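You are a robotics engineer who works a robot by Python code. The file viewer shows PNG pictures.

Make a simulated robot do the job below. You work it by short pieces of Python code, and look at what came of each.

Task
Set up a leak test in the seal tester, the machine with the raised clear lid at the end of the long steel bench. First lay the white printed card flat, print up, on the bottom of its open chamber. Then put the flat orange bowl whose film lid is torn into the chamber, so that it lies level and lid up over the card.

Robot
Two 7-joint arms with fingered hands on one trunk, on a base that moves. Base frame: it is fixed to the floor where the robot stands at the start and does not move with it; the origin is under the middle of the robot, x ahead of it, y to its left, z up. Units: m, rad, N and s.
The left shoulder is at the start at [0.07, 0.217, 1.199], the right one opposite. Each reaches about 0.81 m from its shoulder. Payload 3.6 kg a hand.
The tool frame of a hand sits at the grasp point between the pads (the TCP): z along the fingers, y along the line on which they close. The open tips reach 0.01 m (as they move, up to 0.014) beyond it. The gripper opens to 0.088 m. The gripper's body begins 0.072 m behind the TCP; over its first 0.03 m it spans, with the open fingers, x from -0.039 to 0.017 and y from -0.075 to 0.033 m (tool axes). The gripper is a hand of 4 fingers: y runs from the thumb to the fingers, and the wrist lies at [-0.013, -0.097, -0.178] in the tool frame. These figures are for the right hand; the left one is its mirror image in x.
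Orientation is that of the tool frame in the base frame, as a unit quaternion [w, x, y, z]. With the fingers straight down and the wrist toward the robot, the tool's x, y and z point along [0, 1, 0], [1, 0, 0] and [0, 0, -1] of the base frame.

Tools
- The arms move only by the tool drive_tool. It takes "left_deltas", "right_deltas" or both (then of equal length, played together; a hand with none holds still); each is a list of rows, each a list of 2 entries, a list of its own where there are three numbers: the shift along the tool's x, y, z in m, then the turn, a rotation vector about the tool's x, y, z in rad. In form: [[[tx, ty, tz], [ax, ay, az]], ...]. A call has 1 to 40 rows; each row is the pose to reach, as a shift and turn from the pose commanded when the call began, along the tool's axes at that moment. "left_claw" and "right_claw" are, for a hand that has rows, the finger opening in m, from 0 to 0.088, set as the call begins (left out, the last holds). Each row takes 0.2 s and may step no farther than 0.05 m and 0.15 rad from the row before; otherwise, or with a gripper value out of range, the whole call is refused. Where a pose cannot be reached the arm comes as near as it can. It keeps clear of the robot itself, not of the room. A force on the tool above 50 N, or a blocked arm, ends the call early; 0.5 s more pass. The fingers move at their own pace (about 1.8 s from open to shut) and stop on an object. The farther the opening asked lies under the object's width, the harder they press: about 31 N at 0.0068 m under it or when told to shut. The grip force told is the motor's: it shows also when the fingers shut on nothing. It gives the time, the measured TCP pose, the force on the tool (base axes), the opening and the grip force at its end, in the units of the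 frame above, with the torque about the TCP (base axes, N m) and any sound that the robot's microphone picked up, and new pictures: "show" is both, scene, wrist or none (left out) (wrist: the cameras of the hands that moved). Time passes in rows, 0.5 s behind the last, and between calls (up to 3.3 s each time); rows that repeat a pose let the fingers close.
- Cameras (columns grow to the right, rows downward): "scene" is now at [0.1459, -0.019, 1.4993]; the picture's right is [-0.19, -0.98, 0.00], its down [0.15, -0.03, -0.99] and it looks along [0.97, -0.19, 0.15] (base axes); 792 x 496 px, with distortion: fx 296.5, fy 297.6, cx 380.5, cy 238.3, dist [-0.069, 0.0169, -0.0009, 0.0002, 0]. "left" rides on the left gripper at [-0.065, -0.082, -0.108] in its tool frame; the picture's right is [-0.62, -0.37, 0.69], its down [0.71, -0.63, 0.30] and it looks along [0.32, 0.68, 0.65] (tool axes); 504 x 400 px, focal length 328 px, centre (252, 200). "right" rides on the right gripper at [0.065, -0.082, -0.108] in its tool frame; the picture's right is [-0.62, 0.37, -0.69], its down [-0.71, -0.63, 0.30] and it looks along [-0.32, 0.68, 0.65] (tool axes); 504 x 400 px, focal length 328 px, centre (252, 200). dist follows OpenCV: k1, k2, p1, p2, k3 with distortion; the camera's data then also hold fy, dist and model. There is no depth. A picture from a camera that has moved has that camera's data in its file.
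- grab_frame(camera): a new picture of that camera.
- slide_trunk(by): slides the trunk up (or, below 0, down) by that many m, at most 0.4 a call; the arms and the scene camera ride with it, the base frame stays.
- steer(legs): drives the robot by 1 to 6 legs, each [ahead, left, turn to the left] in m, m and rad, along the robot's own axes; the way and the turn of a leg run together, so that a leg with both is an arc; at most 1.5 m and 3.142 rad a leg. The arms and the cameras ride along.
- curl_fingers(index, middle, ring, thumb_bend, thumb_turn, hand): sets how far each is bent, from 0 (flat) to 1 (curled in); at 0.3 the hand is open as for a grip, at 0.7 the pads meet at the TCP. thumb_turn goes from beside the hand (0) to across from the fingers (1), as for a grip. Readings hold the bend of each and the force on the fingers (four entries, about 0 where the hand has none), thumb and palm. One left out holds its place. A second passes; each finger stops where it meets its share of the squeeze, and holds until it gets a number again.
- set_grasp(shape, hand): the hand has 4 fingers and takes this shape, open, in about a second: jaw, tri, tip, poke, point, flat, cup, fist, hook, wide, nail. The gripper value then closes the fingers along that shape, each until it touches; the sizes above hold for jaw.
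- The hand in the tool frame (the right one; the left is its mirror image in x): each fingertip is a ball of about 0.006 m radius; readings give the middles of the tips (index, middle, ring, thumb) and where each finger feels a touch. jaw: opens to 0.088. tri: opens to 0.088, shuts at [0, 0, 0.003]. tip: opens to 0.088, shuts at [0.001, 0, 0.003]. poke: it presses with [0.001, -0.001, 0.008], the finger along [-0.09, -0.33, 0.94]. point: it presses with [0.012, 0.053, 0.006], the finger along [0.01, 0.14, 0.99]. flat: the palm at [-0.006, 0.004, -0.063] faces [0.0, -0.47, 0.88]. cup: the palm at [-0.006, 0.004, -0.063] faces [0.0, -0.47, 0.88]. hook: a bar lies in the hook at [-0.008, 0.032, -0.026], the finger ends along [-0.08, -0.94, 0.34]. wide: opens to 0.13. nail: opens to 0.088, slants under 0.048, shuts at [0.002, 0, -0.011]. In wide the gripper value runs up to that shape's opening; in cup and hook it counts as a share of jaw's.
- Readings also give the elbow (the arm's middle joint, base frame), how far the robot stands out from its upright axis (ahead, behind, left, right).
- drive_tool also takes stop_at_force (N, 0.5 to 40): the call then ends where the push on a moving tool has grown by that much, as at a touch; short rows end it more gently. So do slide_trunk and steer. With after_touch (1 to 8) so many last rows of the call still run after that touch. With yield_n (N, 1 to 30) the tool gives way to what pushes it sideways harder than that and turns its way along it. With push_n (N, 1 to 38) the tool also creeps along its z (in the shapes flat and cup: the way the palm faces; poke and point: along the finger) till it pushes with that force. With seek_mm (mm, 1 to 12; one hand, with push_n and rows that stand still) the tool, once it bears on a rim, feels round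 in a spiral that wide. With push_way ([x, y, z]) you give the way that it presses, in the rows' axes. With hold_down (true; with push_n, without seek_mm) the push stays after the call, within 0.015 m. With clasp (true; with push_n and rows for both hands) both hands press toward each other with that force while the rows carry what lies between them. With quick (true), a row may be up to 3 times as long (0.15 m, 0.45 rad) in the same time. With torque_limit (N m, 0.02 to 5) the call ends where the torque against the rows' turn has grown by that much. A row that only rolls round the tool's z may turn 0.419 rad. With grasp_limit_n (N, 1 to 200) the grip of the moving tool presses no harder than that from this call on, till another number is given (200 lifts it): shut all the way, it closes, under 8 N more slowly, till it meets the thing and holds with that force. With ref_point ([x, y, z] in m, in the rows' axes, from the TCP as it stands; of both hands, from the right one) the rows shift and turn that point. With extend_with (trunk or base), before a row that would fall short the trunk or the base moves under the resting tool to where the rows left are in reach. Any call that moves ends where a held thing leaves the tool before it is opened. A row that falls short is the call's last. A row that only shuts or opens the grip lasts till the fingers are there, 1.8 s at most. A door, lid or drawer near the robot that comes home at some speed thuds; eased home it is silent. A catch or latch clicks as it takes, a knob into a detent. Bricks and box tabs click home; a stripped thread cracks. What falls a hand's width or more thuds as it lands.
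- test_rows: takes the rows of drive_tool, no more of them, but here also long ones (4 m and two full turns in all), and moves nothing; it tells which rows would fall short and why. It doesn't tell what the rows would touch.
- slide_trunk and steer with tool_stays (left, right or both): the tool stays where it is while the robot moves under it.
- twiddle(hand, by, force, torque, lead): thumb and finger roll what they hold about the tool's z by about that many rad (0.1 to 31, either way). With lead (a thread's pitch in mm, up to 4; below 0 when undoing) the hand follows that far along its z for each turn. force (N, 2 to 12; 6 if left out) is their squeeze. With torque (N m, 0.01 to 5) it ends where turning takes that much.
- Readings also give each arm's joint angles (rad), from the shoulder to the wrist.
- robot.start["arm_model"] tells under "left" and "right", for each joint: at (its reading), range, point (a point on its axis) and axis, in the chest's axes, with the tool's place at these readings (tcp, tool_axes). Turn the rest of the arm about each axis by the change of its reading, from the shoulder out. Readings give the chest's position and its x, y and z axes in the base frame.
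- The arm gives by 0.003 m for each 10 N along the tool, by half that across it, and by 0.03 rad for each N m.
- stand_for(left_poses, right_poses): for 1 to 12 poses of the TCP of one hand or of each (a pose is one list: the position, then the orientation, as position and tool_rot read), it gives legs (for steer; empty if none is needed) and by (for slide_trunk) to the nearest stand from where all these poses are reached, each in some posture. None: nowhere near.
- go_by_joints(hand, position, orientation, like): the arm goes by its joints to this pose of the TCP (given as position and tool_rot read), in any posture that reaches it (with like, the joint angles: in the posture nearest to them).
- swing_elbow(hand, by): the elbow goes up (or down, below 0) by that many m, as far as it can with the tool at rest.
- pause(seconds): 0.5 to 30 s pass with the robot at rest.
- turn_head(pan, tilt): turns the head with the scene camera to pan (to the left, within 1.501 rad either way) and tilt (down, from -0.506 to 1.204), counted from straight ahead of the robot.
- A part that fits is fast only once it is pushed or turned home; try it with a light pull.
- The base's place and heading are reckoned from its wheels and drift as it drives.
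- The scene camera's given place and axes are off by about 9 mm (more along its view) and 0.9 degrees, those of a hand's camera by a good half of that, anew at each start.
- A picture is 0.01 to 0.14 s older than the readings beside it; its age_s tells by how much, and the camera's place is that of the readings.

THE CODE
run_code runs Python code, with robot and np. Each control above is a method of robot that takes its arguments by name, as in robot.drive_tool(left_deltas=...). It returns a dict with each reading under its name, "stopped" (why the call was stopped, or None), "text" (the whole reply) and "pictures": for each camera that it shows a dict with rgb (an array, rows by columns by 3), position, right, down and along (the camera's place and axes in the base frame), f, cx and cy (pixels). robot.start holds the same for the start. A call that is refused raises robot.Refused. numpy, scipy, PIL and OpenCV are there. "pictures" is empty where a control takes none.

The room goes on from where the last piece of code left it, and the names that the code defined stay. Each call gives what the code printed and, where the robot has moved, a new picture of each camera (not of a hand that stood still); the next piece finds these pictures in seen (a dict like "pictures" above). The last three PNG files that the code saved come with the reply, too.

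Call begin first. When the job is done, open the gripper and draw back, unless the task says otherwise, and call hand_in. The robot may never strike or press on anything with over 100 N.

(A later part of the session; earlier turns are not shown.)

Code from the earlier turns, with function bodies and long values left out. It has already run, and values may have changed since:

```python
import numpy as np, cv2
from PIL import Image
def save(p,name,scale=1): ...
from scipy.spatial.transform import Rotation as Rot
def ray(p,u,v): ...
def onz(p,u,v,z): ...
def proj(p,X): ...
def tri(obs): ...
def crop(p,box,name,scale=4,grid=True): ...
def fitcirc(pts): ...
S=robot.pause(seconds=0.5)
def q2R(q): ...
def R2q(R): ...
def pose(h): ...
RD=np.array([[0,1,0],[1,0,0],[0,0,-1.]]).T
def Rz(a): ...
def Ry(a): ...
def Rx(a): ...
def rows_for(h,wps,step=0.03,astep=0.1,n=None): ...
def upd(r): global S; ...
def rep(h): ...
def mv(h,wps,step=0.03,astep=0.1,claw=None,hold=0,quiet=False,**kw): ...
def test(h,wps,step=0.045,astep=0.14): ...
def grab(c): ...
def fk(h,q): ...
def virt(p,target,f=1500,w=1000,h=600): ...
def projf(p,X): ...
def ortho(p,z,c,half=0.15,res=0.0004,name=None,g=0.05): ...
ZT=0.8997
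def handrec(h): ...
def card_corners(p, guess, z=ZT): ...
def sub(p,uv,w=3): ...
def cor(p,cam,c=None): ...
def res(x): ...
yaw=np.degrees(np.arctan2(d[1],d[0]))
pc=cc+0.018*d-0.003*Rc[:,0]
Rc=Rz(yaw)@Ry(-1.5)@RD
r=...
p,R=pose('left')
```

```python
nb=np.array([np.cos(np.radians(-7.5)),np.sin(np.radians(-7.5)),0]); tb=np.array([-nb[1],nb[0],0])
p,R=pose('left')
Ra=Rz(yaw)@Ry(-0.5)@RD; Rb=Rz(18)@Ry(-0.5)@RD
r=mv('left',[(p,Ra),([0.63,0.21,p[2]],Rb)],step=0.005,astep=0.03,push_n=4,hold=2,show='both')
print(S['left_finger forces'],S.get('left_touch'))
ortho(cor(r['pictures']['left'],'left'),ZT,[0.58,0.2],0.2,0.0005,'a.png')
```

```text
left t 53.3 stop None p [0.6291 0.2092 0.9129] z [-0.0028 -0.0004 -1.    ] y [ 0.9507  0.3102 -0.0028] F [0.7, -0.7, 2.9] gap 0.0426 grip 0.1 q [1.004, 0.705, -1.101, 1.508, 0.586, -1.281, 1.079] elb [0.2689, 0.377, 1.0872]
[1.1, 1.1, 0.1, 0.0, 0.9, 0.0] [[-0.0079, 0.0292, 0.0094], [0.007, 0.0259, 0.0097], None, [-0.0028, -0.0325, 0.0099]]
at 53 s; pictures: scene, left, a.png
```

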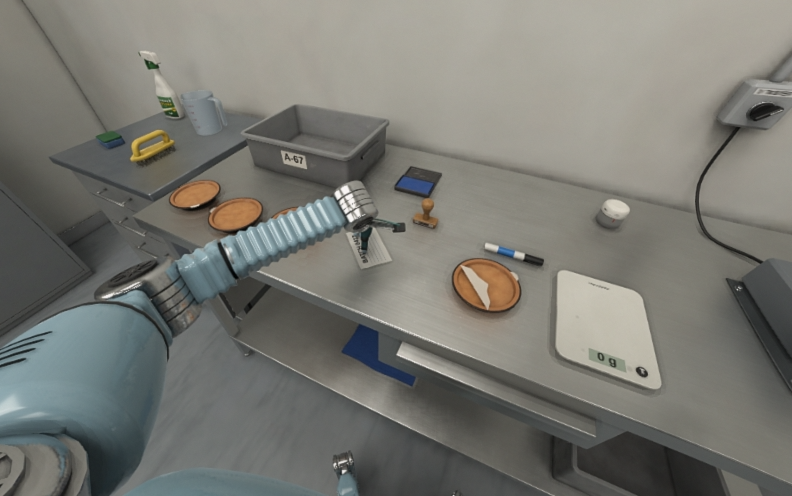

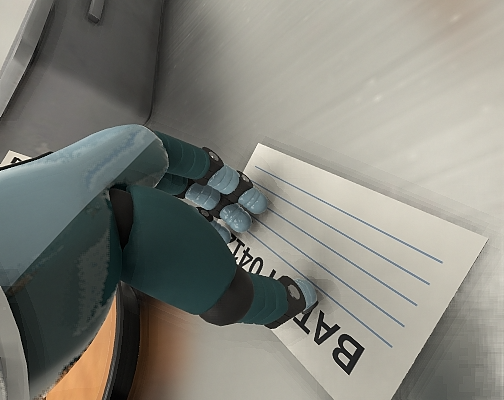

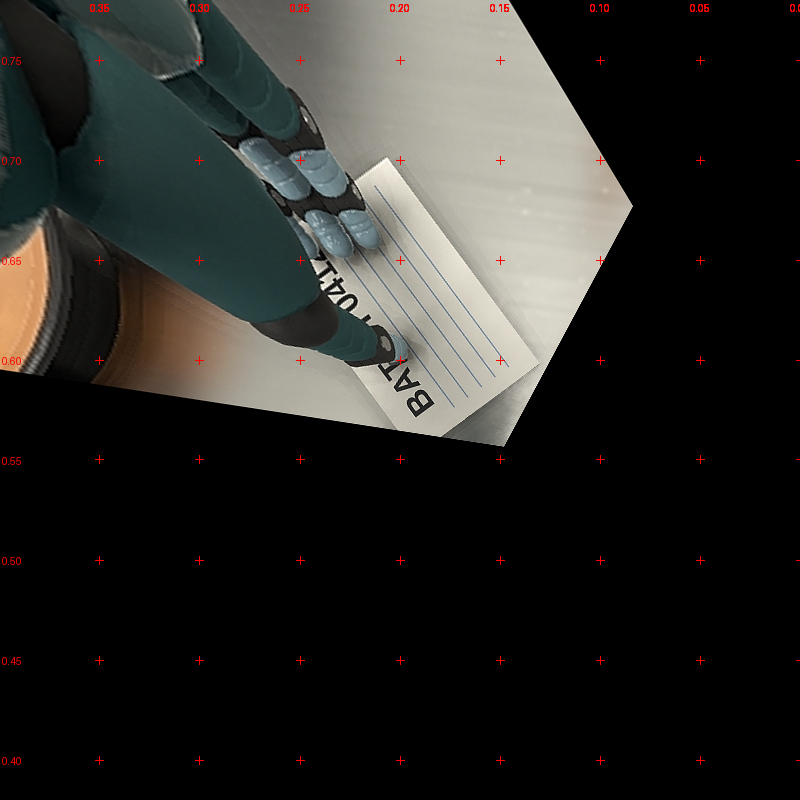

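```python
p,R=pose('left')
Rb=Rz(-10)@Ry(-0.1)@RD
r=mv('left',[([0.585,0.215,p[2]],Rb)],step=0.004,astep=0.025,push_n=5,hold=2,show='both')
print(S['left_finger forces'],S.get('left_touch'))
ortho(cor(r['pictures']['left'],'left'),ZT,[0.58,0.2],0.2,0.0005,'a.png')
```

```text
left t 58.2 stop None p [0.5865 0.2144 0.9123] z [ 0.0074  0.0036 -1.    ] y [ 0.9853 -0.1705  0.0067] F [1.3, 0.4, 5.2] gap 0.0423 grip 0.1 q [0.923, 0.946, -1.08, 1.721, 0.843, -1.014, 0.618] elb [0.224, 0.4302, 1.1015]
[0.1, 0.7, 0.0, 0.1, 4.7, 0.1] [None, [0.006, 0.0261, 0.01], None, [-0.002, -0.0315, 0.0094]]
at 58 s; pictures: scene, left, a.png
```

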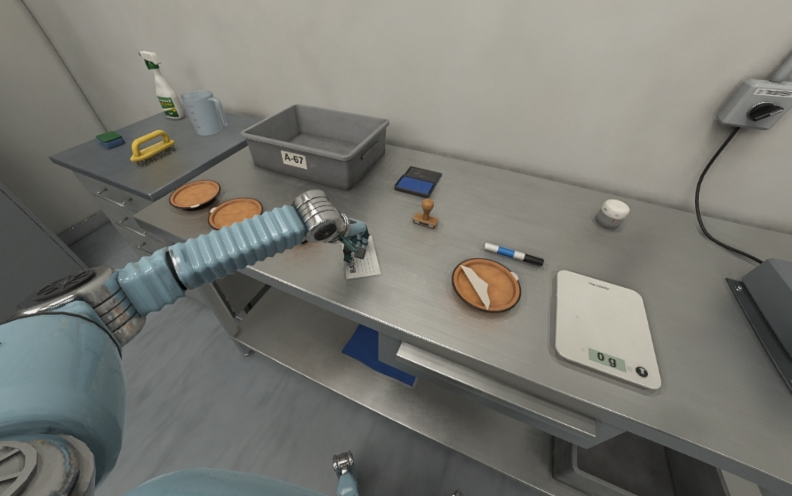

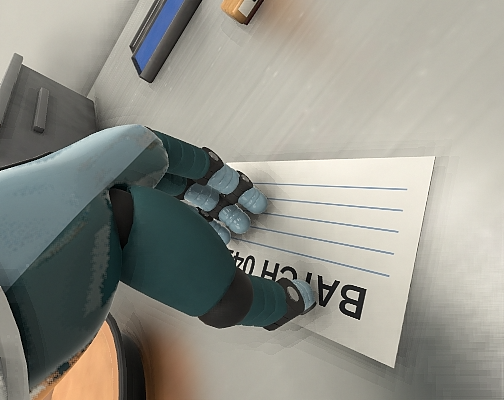

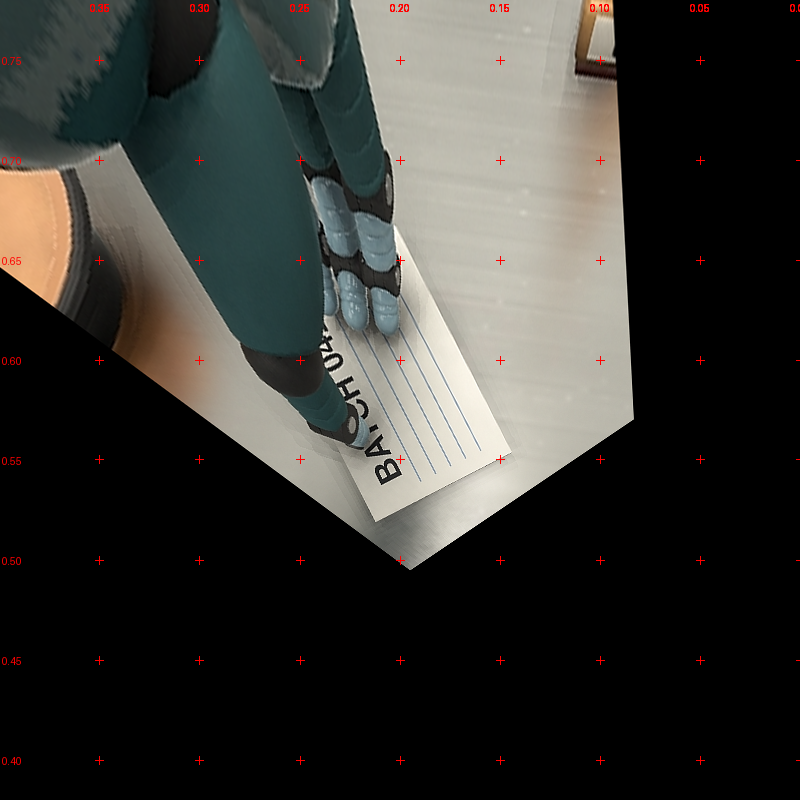

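```python
def card_from(p,cam,uv1,uv2):
    q=cor(p,cam); a=onz(q,*sub(p,uv1),ZT+0.001); b=onz(q,*sub(p,uv2),ZT+0.001)
    t=(b-a)/np.linalg.norm(b-a); d=np.array([t[1],-t[0],0]); c=(a+b)/2+d*0.0636
    print('w',np.linalg.norm(b-a),'c',c,'yaw',np.degrees(np.arctan2(d[1],d[0])))
    return c,d,np.degrees(np.arctan2(d[1],d[0]))
cc,d,yaw=card_from(r['pictures']['left'],'left',(435,156),(394,367))
p,R=pose('left')
mv('left',[(p+[0,0,0.02],None)],step=0.01)
Rc=Rz(yaw)@Ry(0.2)@RD; pc=cc-0.003*Rc[:,0]
mv('left',[([pc[0],pc[1],0.92],Rc)],claw=0.085,hold=4)
r=upd(robot.drive_tool(left_deltas=[[[0,0,0],[0,0,0]]]*12,push_n=7,show='wrist')); rep('left')
print(S['left_finger forces'],S.get('left_touch'))
p,R=pose('left'); print(np.array(S['left_fingertips'])@R.T+p)
```

```text
w 0.07575077518448929 c [0.5928 0.2075 0.9007] yaw 27.193222018579064
left t 59.3 stop None p [0.5865 0.2173 0.9291] z [ 0.0059  0.0023 -1.    ] y [ 0.9858 -0.1677  0.0054] F [0.5, 0.3, -0.3] gap 0.0419 grip 0.0 q [0.946, 0.955, -1.063, 1.738, 0.871, -1.049, 0.606] elb [0.2247, 0.4311, 1.1042]
left t 61.7 stop None p [0.5939 0.2031 0.9201] z [-0.0004 -0.0045 -1.    ] y [ 0.8925  0.4511 -0.0024] F [0.3, 0.1, 0.2] gap 0.0817 grip 0.1 q [0.946, 0.737, -1.065, 1.679, 0.517, -1.47, 1.276] elb [0.2593, 0.3821, 1.0787]
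left t 64.3 stop None p [0.5948 0.2033 0.911 ] z [ 0.0127  0.0016 -0.9999] y [0.8911 0.4536 0.012 ] F [-2.5, 0.3, 7.6] gap 0.0816 grip 0.1 q [0.927, 0.733, -1.073, 1.67, 0.485, -1.445, 1.29] elb [0.2563, 0.3827, 1.0759]
[0.1, 7.1, 0.0, 0.0, 0.1, 0.0] [None, [0.009, 0.0516, 0.0096], None, None]
[[0.6388 0.2197 0.909 ]
 [0.6331 0.2344 0.908 ]
 [0.6274 0.2458 0.9115]
 [0.551  0.1808 0.9088]]
at 64 s; pictures: scene, left
```

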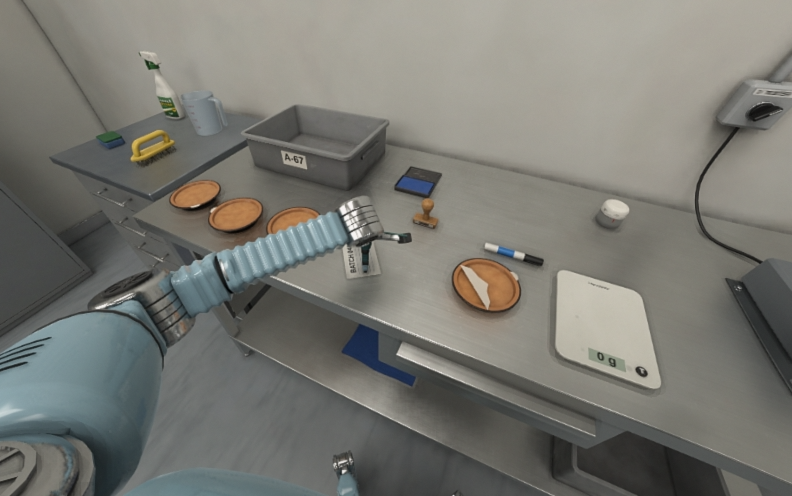

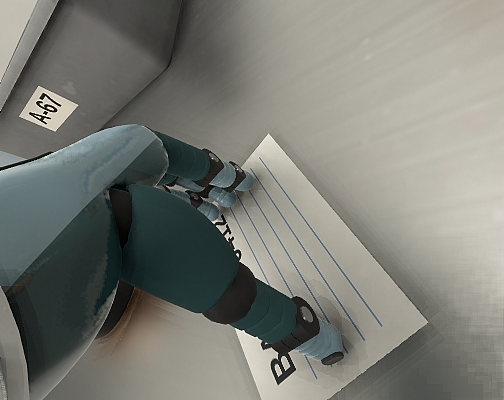

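```python
def bal():
    f=S['left_finger forces']; a=f[0]+f[1]+f[2]; b=f[4]; return (b-a)/max(a+b,1)
for k in range(5):
    b=bal()
    if abs(b)<0.5: break
    a=0.008*b
    rows=[[[0,0,0],[a,0,0]]]*5
    upd(robot.drive_tool(left_deltas=rows,push_n=8)); print(S['left_finger forces'],pose('left')[1][:,1])
for k in range(5):
    a=0.006*bal()
    rows=[[[0,0,0],[a,0,0.12*j/4]] for j in (1,2,3,4)]; rows+=[rows[-1]]
    r=upd(robot.drive_tool(left_deltas=rows,push_n=8,show='wrist')); print(S['left_finger forces'],pose('left')[1][:,1],pose('left')[0])
ortho(cor(r['pictures']['left'],'left'),ZT,[0.58,0.2],0.2,0.0005,'a.png')
```

```text
[0.0, 6.7, 0.0, 0.1, 0.7, 0.0] [0.8902 0.455  0.0203]
[0.1, 5.7, 0.1, 0.0, 2.1, 0.1] [0.8901 0.455  0.0264]
[0.0, 5.1, 0.0, 0.0, 2.3, 0.0] [0.9373 0.3479 0.0233] [0.5943 0.2017 0.9108]
[0.0, 3.5, 0.0, 0.1, 5.0, 0.1] [0.9716 0.2359 0.0203] [0.5945 0.2017 0.9105]
[0.0, 3.2, 0.0, 0.0, 5.2, 0.0] [0.9936 0.1101 0.0242] [0.5951 0.2019 0.9088]
[0.0, 4.0, 0.0, 0.1, 2.7, 0.0] [ 0.9997 -0.0057  0.0226] [0.5939 0.202  0.9111]
[0.1, 3.0, 0.1, 0.0, 5.7, 0.1] [ 0.9914 -0.1285  0.0252] [0.5937 0.2021 0.9111]
at 76 s; pictures: scene, left, a.png
```

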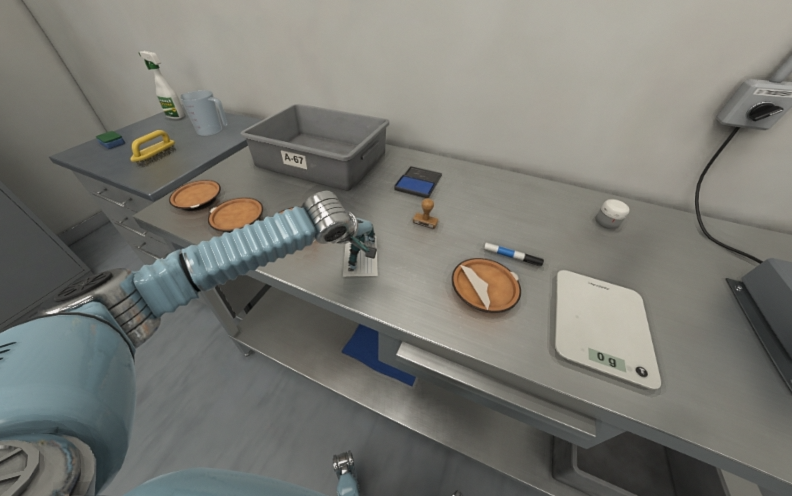

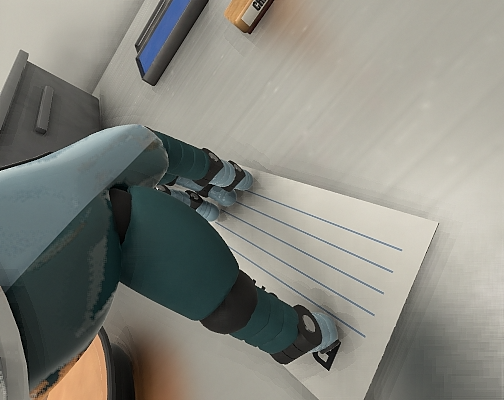

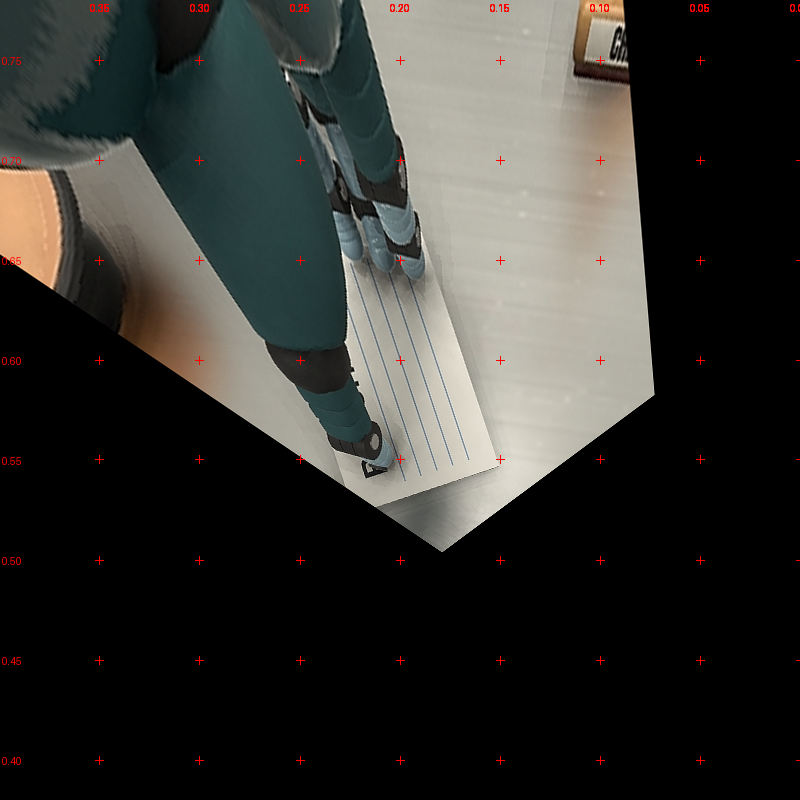

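```python
def card_from2(p,cam,uv1,uv_on_short):
    q=cor(p,cam); a=onz(q,*sub(p,uv1),ZT+0.001); b=onz(q,*uv_on_short,ZT+0.001)
    t=(b-a)/np.linalg.norm(b-a); d=np.array([t[1],-t[0],0]); c=a+t*0.0381+d*0.0636
    print('c',c,'yaw',np.degrees(np.arctan2(d[1],d[0])))
    return c,d,np.degrees(np.arctan2(d[1],d[0]))
cc,d,yaw=card_from2(r['pictures']['left'],'left',(438,222),(363,399))
p,R=pose('left')
mv('left',[(p+[0,0,0.015],None)],step=0.01)
Rc=Rz(yaw)@Ry(-0.9)@RD; pc=cc-0.003*Rc[:,0]
mv('left',[([pc[0],pc[1],0.918],Rc)],hold=3)
r=upd(robot.drive_tool(left_deltas=[[[0,0,0],[0,0,0]]]*10,push_n=7)); rep('left')
for k in range(5):
    b=bal(); print(S['left_finger forces'])
    if abs(b)<0.5: break
    upd(robot.drive_tool(left_deltas=[[[0,0,0],[0.008*b,0,0]]]*5,push_n=7))
def slide(dxy,dyaw,n=8,F=7,show='wrist'):
    p,R=pose('left'); v=R.T@np.r_[dxy,0]; a=0.006*bal()
    rows=[[(v*j/n).tolist(),[a,0,-np.radians(dyaw)*j/n]] for j in range(1,n+1)]; rows+=[rows[-1]]
    r=upd(robot.drive_tool(left_deltas=rows,push_n=F,show=show)); print(S['stopped'],S['left_finger forces'],pose('left')[1][:,1],pose('left')[0]); return r
for k in range(3): r=slide([-0.012,-0.03],-4.5)
ortho(cor(r['pictures']['left'],'left'),ZT,[0.58,0.2],0.2,0.0005,'a.png')
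```

```text
c [0.5951 0.2075 0.9007] yaw 18.274617304509565
left t 79.0 stop None p [0.592  0.202  0.9194] z [ 0.016   0.006  -0.9999] y [ 0.9912 -0.1313  0.0151] F [0.3, -0.2, -1.2] gap 0.0816 grip 0.1 q [0.922, 0.888, -1.049, 1.712, 0.787, -1.075, 0.668] elb [0.2324, 0.4149, 1.0945]
left t 80.8 stop None p [0.5978 0.2056 0.9191] z [ 0.0147  0.0067 -0.9999] y [0.9479 0.3181 0.016 ] F [0.1, -0.8, -0.1] gap 0.0812 grip 0.1 q [0.918, 0.768, -1.038, 1.688, 0.534, -1.363, 1.133] elb [0.2524, 0.395, 1.0784]
left t 83.0 stop None p [0.5982 0.2057 0.9103] z [ 0.0247  0.0069 -0.9997] y [0.9472 0.3196 0.0256] F [-2.0, 0.8, 7.5] gap 0.0812 grip 0.0 q [0.901, 0.764, -1.045, 1.677, 0.508, -1.34, 1.145] elb [0.248, 0.3934, 1.0748]
[0.1, 6.1, 0.0, 0.0, 1.4, 0.0]
[0.1, 3.0, 0.0, 0.1, 4.4, 0.0]
None [0.1, 3.0, 0.0, 0.1, 4.1, 0.1] [0.9701 0.2413 0.0268] [0.5878 0.1753 0.91  ]
None [0.0, 3.8, 0.0, 0.1, 3.0, 0.0] [0.9863 0.1621 0.0312] [0.5758 0.1456 0.9112]
None [0.0, 5.4, 0.1, 0.0, 2.0, 0.0] [0.9956 0.089  0.0297] [0.5631 0.1139 0.9102]
at 92 s; pictures: scene, left, a.png
```

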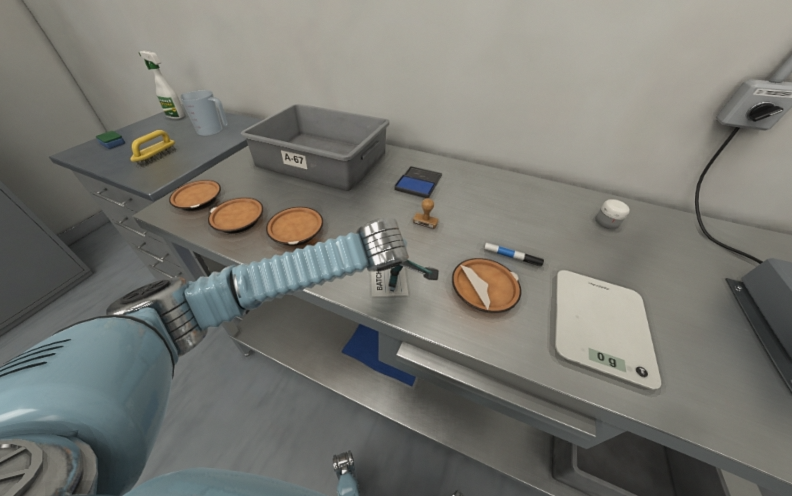

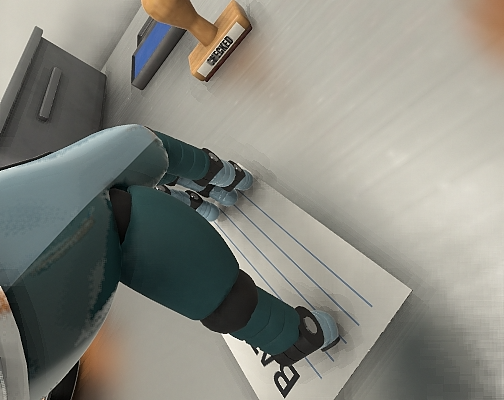

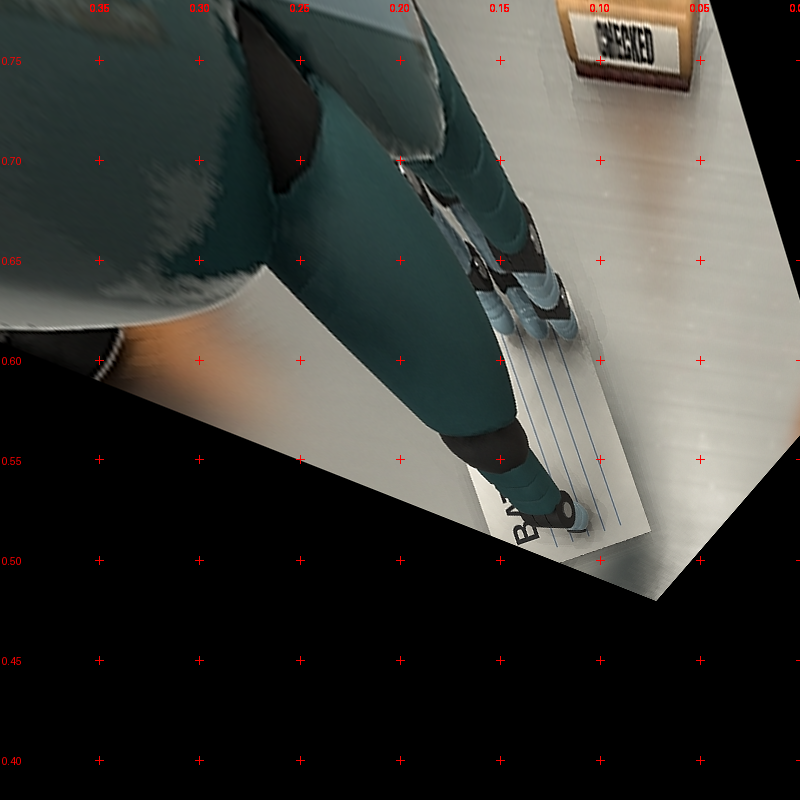

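```python
cc,d,yaw=card_from2(r['pictures']['left'],'left',(412,289),(335,399))
def seat(cc,yaw,tilt=-1.3,F=7):
    p,R=pose('left')
    mv('left',[(p+[0,0,0.015],None)],step=0.01,quiet=True)
    Rc=Rz(yaw)@Ry(tilt)@RD; pc=cc-0.003*Rc[:,0]
    mv('left',[([pc[0],pc[1],0.918],Rc)],hold=3,quiet=True)
    r=upd(robot.drive_tool(left_deltas=[[[0,0,0],[0,0,0]]]*10,push_n=F)); rep('left')
    for k in range(5):
        b=bal(); print(S['left_finger forces'])
        if abs(b)<0.5: break
        upd(robot.drive_tool(left_deltas=[[[0,0,0],[0.008*b,0,0]]]*5,push_n=F))
seat(cc,yaw)
ims=[]
for k in range(3):
    r=slide([0.0,0.03],-4.5); ims.append(np.array(ortho(cor(r['pictures']['left'],'left'),ZT,[0.56,0.17],0.12,0.0005)))
Image.fromarray(np.hstack(ims)).save('a.png')
```

```text
c [0.5614 0.1318 0.9007] yaw 19.64217740849952
left t 98.8 stop None p [0.5627 0.1292 0.9094] z [ 0.0267  0.0031 -0.9996] y [0.943  0.3318 0.0262] F [-0.8, -0.2, 7.8] gap 0.078 grip 0.1 q [0.866, 0.625, -1.07, 1.778, 0.391, -1.518, 1.281] elb [0.263, 0.359, 1.0533]
[0.0, 2.9, 0.1, 0.0, 4.8, 0.1]
None [0.0, 1.8, 0.0, 0.1, 5.6, 0.1] [0.9666 0.2553 0.024 ] [0.5637 0.157  0.9106]
None [0.0, 3.6, 0.1, 0.0, 3.4, 0.0] [0.9828 0.1831 0.022 ] [0.5643 0.189  0.9115]
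None [0.0, 5.4, 0.0, 0.0, 1.6, 0.0] [0.9942 0.1045 0.0239] [0.5641 0.2181 0.9117]
at 107 s; pictures: scene, left, a.png
```

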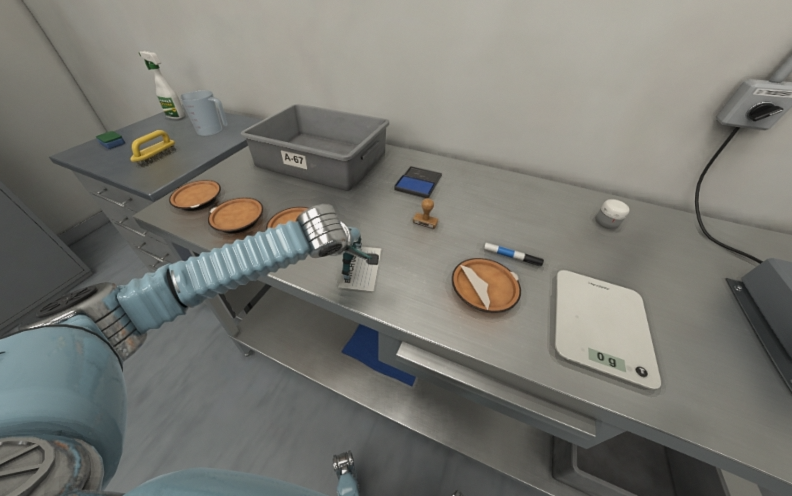

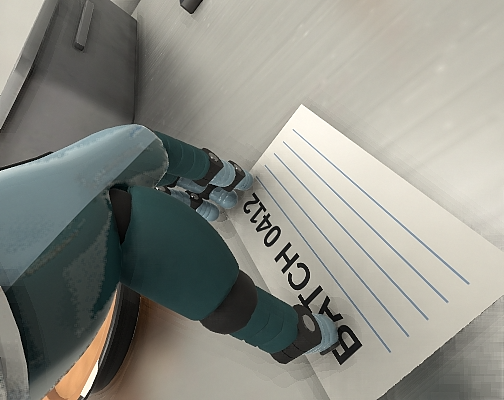

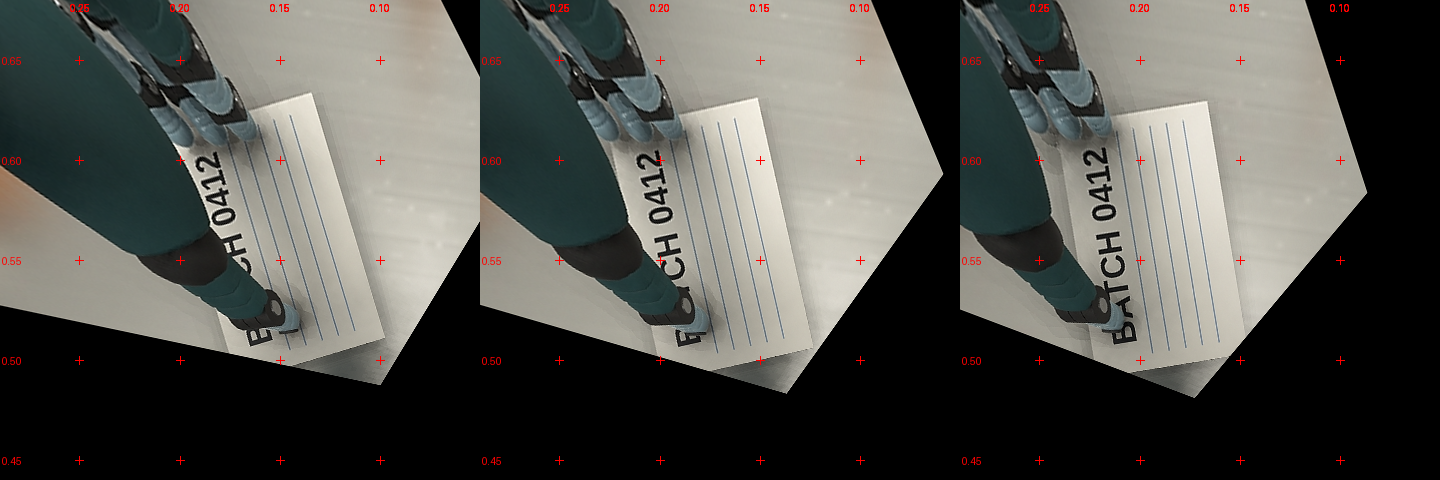

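```python
def card_far(p,cam,uv0,uv_on_long):
    q=cor(p,cam); a=onz(q,*sub(p,uv0),ZT+0.001); b=onz(q,*uv_on_long,ZT+0.001)
    d=(a-b)/np.linalg.norm(b-a); t=np.array([-d[1],d[0],0]); c=a+t*0.0381-d*0.0636
    print('c',c,'yaw',np.degrees(np.arctan2(d[1],d[0])))
    return c,d,np.degrees(np.arctan2(d[1],d[0]))
cc,d,yaw=card_far(r['pictures']['left'],'left',(302,104),(503,252))
p,R=pose('left')
mv('left',[(p+[0,0,0.02],None)],step=0.01,quiet=True)
mv('left',[(p+[0,0,0.02],None)],claw=0.05,hold=3,quiet=True)
seat(cc+0.022*d,yaw,tilt=-0.6,F=5)
ims=[]
for k in range(2):
    r=slide([-0.028,0.012],-5,F=5); ims.append(np.array(ortho(cor(r['pictures']['left'],'left'),ZT,[0.52,0.2],0.12,0.0004)))
Image.fromarray(np.hstack(ims)).save('a.png')
```

```text
c [0.5595 0.1939 0.9007] yaw 9.1919037159138
left t 116.0 stop None p [0.5829 0.1949 0.9129] z [ 0.0156 -0.0002 -0.9999] y [0.9871 0.1594 0.0154] F [0.4, 0.9, 4.4] gap 0.0499 grip 0.1 q [0.834, 0.806, -0.981, 1.759, 0.555, -1.281, 0.997] elb [0.2368, 0.401, 1.0678]
[0.1, 0.1, 0.1, 0.1, 4.3, 0.0]
[0.1, 0.0, 0.0, 0.1, 6.0, 0.0]
[1.6, 3.5, 0.1, 0.1, 0.3, 0.1]
[0.0, 1.5, 0.0, 0.0, 4.1, 0.1]
None [0.0, 4.1, 0.1, 0.0, 0.1, 0.0] [0.9973 0.0721 0.01  ] [0.5562 0.2072 0.9124]
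None [0.1, 0.8, 0.1, 0.1, 4.1, 0.1] [ 0.9998 -0.0141  0.0113] [0.5283 0.2185 0.912 ]
at 125 s; pictures: scene, left, a.png
```

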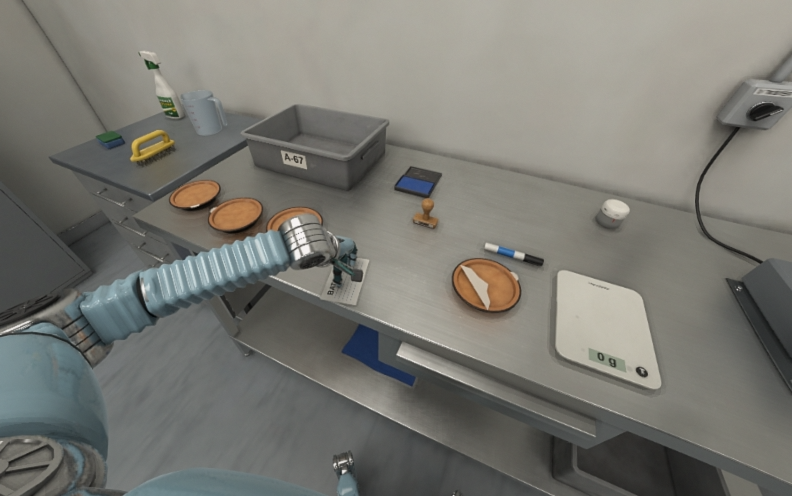

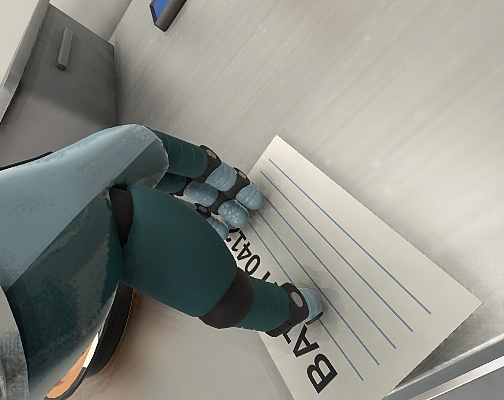

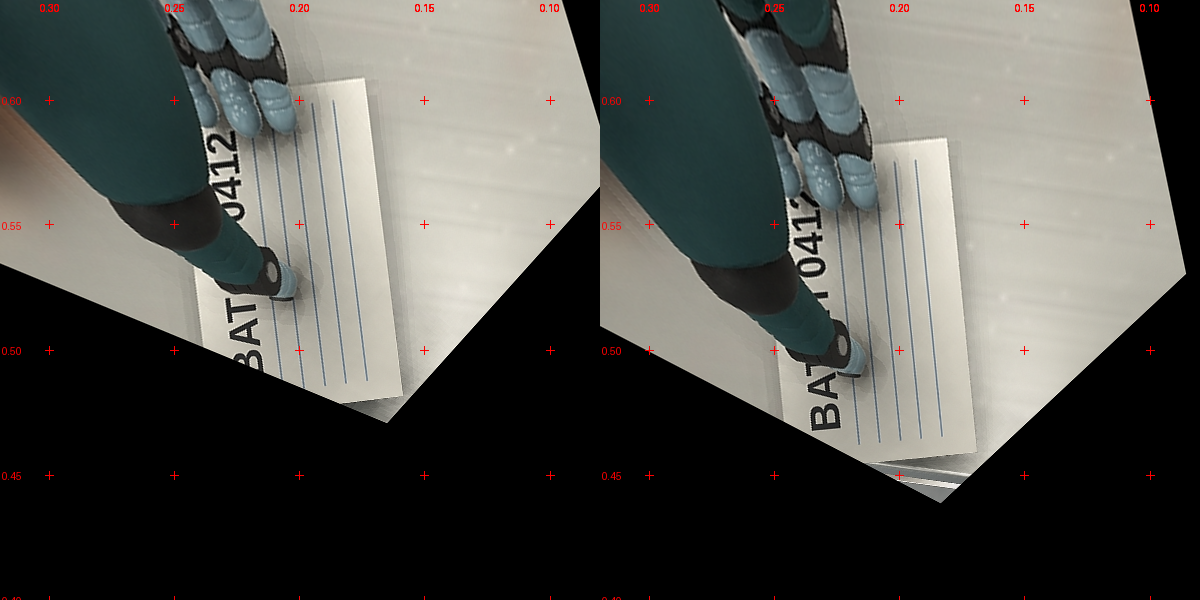

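```python
cc,d,yaw=card_far(r['pictures']['left'],'left',(276,135),(482,302))
p,R=pose('left')
mv('left',[(p+[0,0,0.02],None)],step=0.01,quiet=True)
mv('left',[(p+[0,0,0.02],None)],claw=0.036,hold=3,quiet=True)
seat(cc+0.03*d,yaw,tilt=-0.3,F=4)
ims=[]
for k in range(2):
    r=slide([-0.021,0.004],-5,F=4); ims.append(np.array(ortho(cor(r['pictures']['left'],'left'),ZT,[0.50,0.2],0.12,0.0004)))
Image.fromarray(np.hstack(ims)).save('a.png')
```

```text
c [0.5166 0.2132 0.9007] yaw 5.466003843865221
left t 131.1 stop None p [0.547  0.2139 0.9129] z [ 0.0071 -0.0011 -1.    ] y [0.9959 0.0905 0.007 ] F [-0.5, 1.4, 5.0] gap 0.0347 grip 0.1 q [0.747, 0.955, -0.935, 1.918, 0.611, -1.239, 0.962] elb [0.2046, 0.4277, 1.0793]
[0.1, 0.0, 0.1, 0.0, 4.6, 0.1]
[3.3, 0.9, 0.1, 0.0, 0.1, 0.0]
[0.1, 1.5, 0.0, 0.1, 1.6, 0.1]
None [0.1, 0.0, 0.0, 0.1, 3.0, 0.0] [0.9999 0.0113 0.0042] [0.5251 0.2165 0.9121]
None [0.0, 0.3, 0.0, 0.0, 4.6, 0.1] [ 0.9972 -0.0749  0.0043] [0.5041 0.2197 0.9127]
at 138 s; pictures: scene, left, a.png
```

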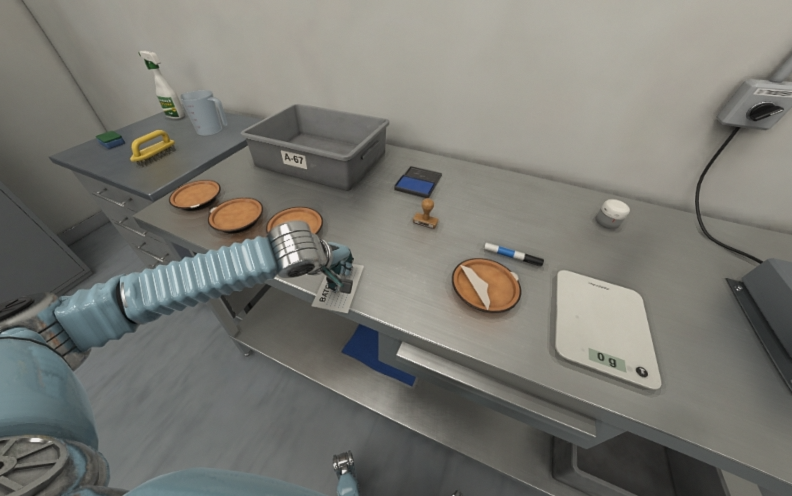

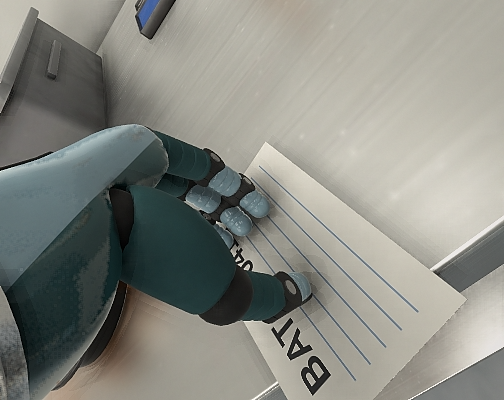

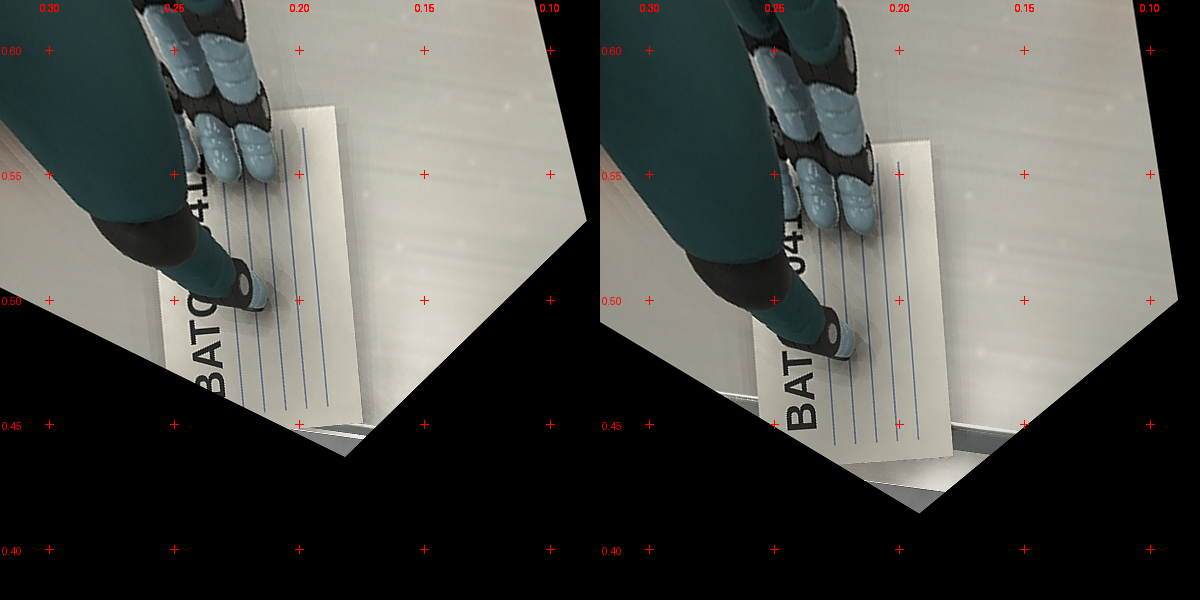

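```python
cc,d,yaw=card_far(r['pictures']['left'],'left',(266,142),(466,297))
p,R=pose('left')
mv('left',[(p+[0,0,0.02],None)],step=0.01,quiet=True)
Rc=Rz(yaw)@Ry(-1)@RD
Rc=Rz(yaw)@Ry(3)@RD; pc=cc+0.028*d-0.003*Rc[:,0]
mv('left',[([pc[0],pc[1],0.92],Rc)],hold=3,quiet=True)
r=upd(robot.drive_tool(left_deltas=[[[0,0,0],[0,0,0]]]*10,push_n=4)); rep('left'); print(S['left_finger forces'])
def pull(dx,F=4,n=6):
    p,R=pose('left'); v=R.T@np.r_[dx,0]
    rows=[[(v*j/n).tolist(),[0,0,0]] for j in range(1,n+1)]; rows+=[rows[-1]]*2
    r=upd(robot.drive_tool(left_deltas=rows,push_n=F,show='wrist')); print(S['stopped'],S['left_finger forces'],pose('left')[0],S['left_wrist_force']); return r
r=pull([-0.024,0.0])
ortho(cor(r['pictures']['left'],'left'),ZT,[0.50,0.2],0.12,0.0003,'a.png',g=0.02)
```

```text
c [0.4963 0.2212 0.9007] yaw 4.2850564161766105
left t 142.7 stop None p [0.5238 0.2184 0.9139] z [-0.0537 -0.0019 -0.9986] y [ 0.996   0.072  -0.0537] F [-0.4, -0.8, 4.1] gap 0.0356 grip 0.0 q [0.721, 1.011, -0.909, 1.979, 0.686, -1.271, 0.937] elb [0.1919, 0.4387, 1.085]
[1.8, 2.1, 0.0, 0.1, 0.1, 0.0]
None [3.2, 0.8, 0.1, 0.0, 0.0, 0.0] [0.4997 0.2194 0.9128] [-0.3, 0.5, 3.6]
at 145 s; pictures: scene, left, a.png
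```

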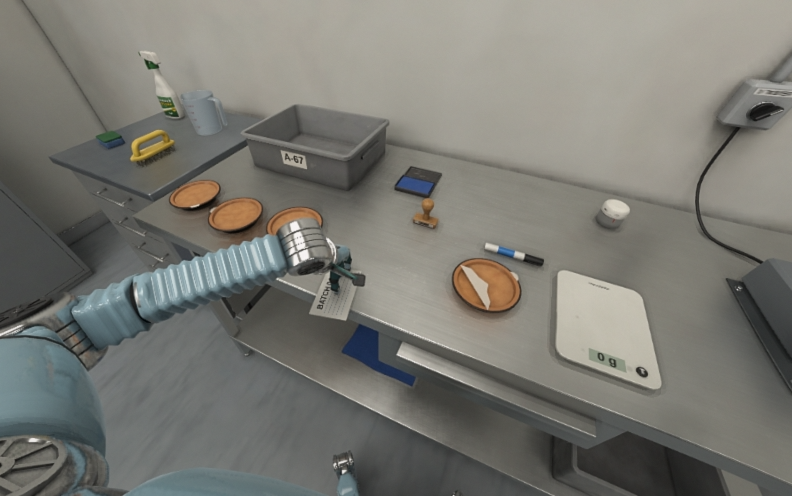

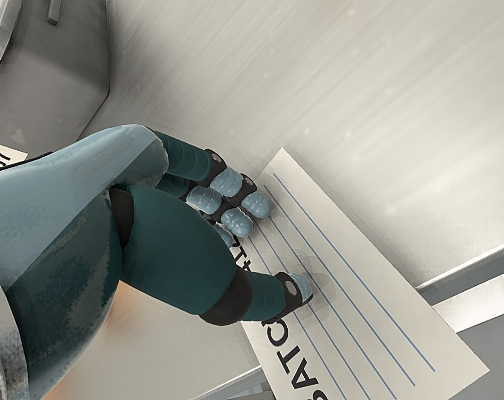

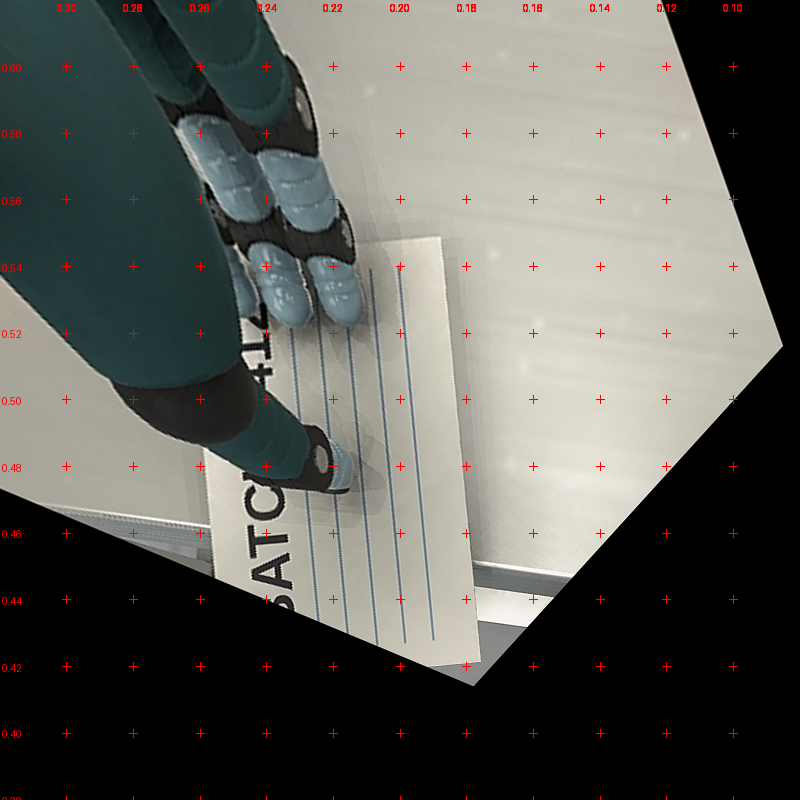

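```python
r=pull([-0.009,0.0],n=3)
p,R=pose('left')
mv('left',[(p+[0,0,0.02],None)],step=0.005,quiet=True)
mv('left',[([0.46,0.27,1.02],RD)],hold=2)
v=handrec('left'); vs=grab('scene')
ortho(cor(v,'left'),ZT+0.001,[0.48,0.2],0.12,0.0003,'a.png',g=0.02)
ortho(cor(vs,'scene'),ZT+0.001,[0.48,0.2],0.12,0.0003,'b.png',g=0.02)
```

```text
None [3.0, 0.7, 0.1, 0.0, 0.0, 0.0] [0.4895 0.2187 0.9129] [-0.2, -0.1, 3.3]
left t 148.8 stop None p [0.4579 0.2706 1.0208] z [ 0.0042  0.0014 -1.    ] y [1.     0.0057 0.0042] F [0.3, -0.3, -0.5] gap 0.0363 grip 0.1 q [0.702, 1.48, -0.686, 2.309, 1.044, -1.19, 0.881] elb [0.1141, 0.4903, 1.179]
at 149 s; pictures: scene, left, a.png, b.png
```

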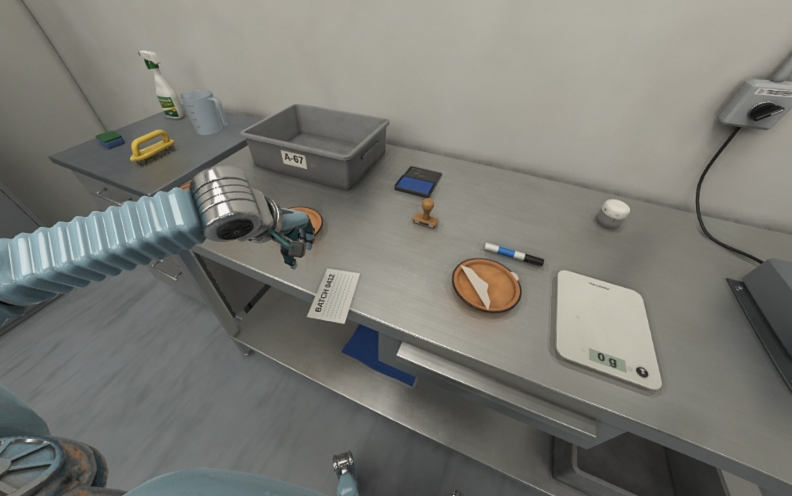

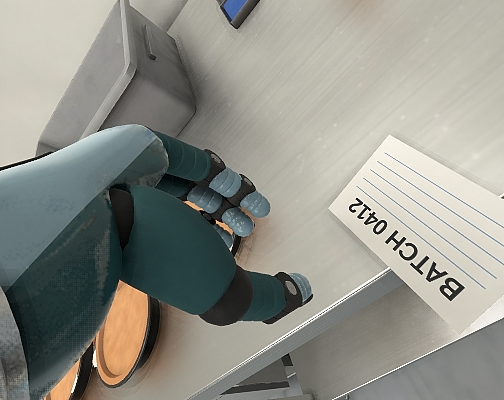

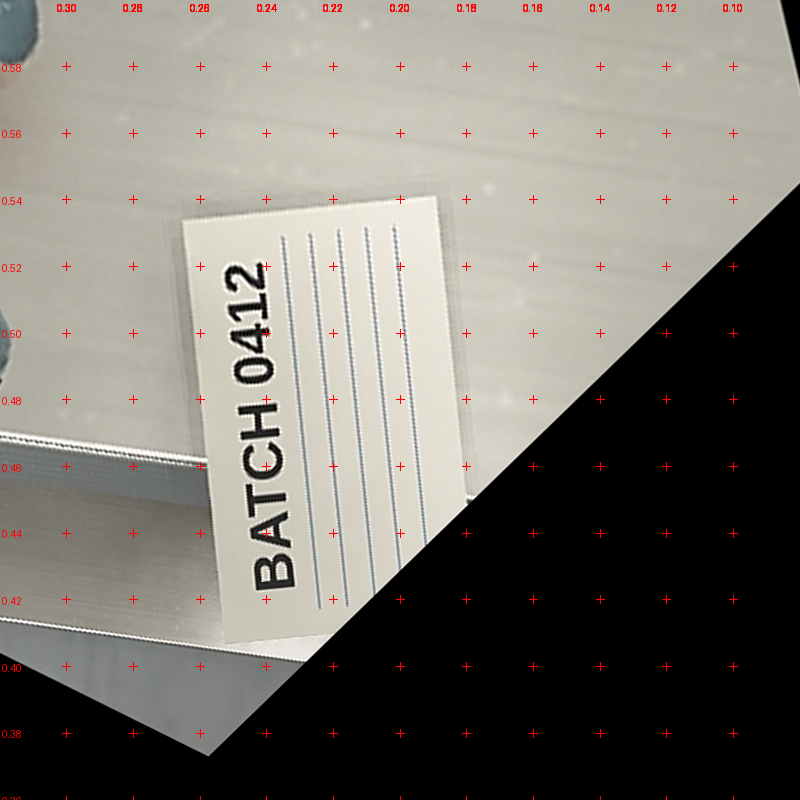

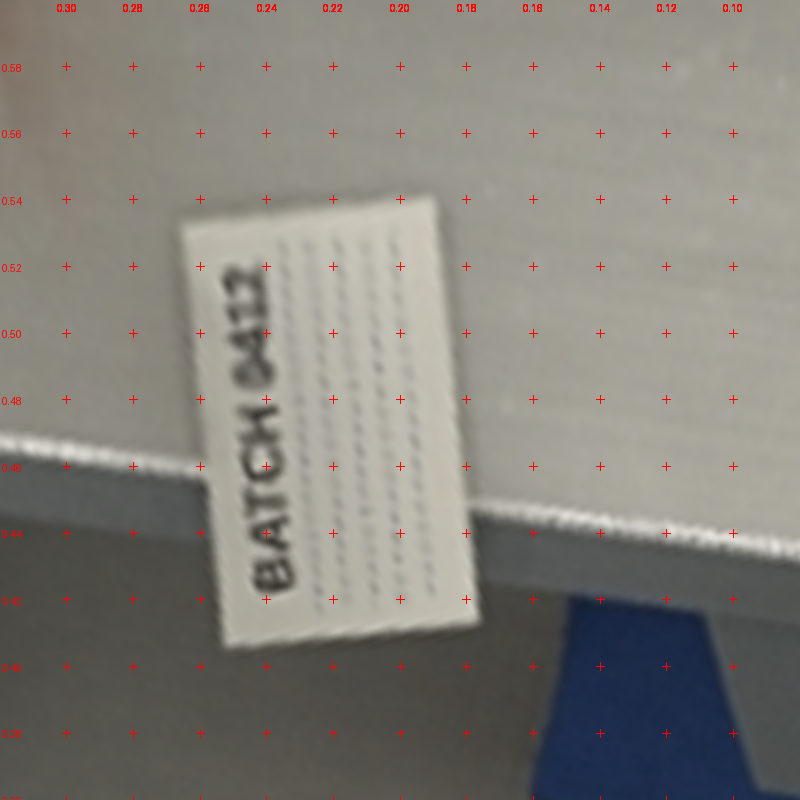

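```python
RH=np.array([[0,-1,0],[0,0,-1],[1,0,0.]]).T   # z ahead, y down
print(np.linalg.det(RH))
a7=np.array([0,0.6,0.8])
def roll7(R,deg): return R@Rot.from_rotvec(a7*np.radians(deg)).as_matrix()
cyaw=5.3; d=np.array([np.cos(np.radians(cyaw)),np.sin(np.radians(cyaw)),0])
ne=np.array([0.4105,0.2146,0.901])
Rg=Rz(cyaw)@RH
pg=ne+0.017*d
pm=np.array([0.47,0.25,1.05])
w1=[(pm,RD),(pm,roll7(RD,60)),(pm,roll7(RD,120)),(pm,roll7(RD,180))]
w2=[(pg-0.05*d+[0,0,0.1],Rg),(pg-0.05*d,Rg),(pg,Rg)]
t=test('left',w1+w2,step=0.2,astep=0.4)
print(robot.stand_for(left_poses=[list(p)+R2q(R) for p,R in w2])['text'])
```

```text
1.0
left hand would fall short: row 11, 12 (row 11: joint 4 at its end (1 is at the shoulder); short by 0.038 m and 2.059 rad; another posture of the arm reaches the last pose; with extend_with the robot looks for a place from which the rows are in reach)
left fingertips at the last pose, as now bent (base frame): [[0.431, 0.222, 0.878], [0.433, 0.208, 0.877], [0.432, 0.194, 0.876], [0.431, 0.217, 0.926]]
legs: []
by: 0.2
at 149 s; pictures: scene
```

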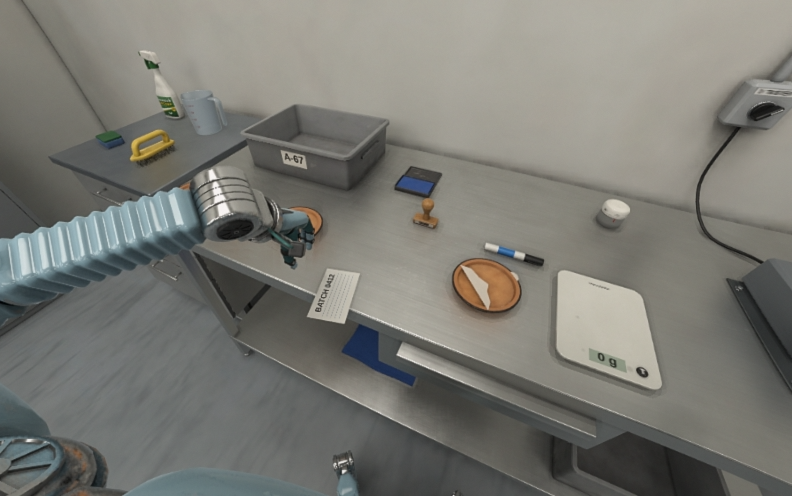

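```python
upd(robot.slide_trunk(by=0.14)); rep('left'); rep('right')
pm=np.array([0.47,0.25,1.07])
w1=[(pm,RD),(pm,roll7(RD,60)),(pm,roll7(RD,120)),(pm,roll7(RD,180))]
w2=[(pg-0.05*d+[0,0,0.07],Rg),(pg-0.05*d,Rg),(pg,Rg)]
t=test('left',w1+w2,step=0.1,astep=0.3)
```

```text
left t 151.0 stop None p [0.4602 0.2713 1.16  ] z [ 0.0042  0.0014 -1.    ] y [1.     0.0057 0.0042] F [0.2, 0.5, 0.7] gap 0.0363 grip 0.1 q [0.738, 1.485, -0.726, 2.309, 1.047, -1.185, 0.883] elb [0.1157, 0.4913, 1.3213]
right t 151.0 stop None p [ 0.2986 -0.4497  1.1237] z [ 0.  0. -1.] y [1.     0.0028 0.    ] F [-0.3, -0.5, 0.2] gap 0.0877 grip 0.1 q [0.408, 2.552, -1.173, 2.375, 0.052, 0.138, 1.847] elb [-0.0045, -0.3953, 1.5386]
every row is in reach
left fingertips at the last pose, as now bent (base frame): [[0.428, 0.22, 0.879], [0.43, 0.206, 0.878], [0.429, 0.192, 0.877], [0.428, 0.215, 0.927]]
at 151 s; pictures: scene, right, left
```

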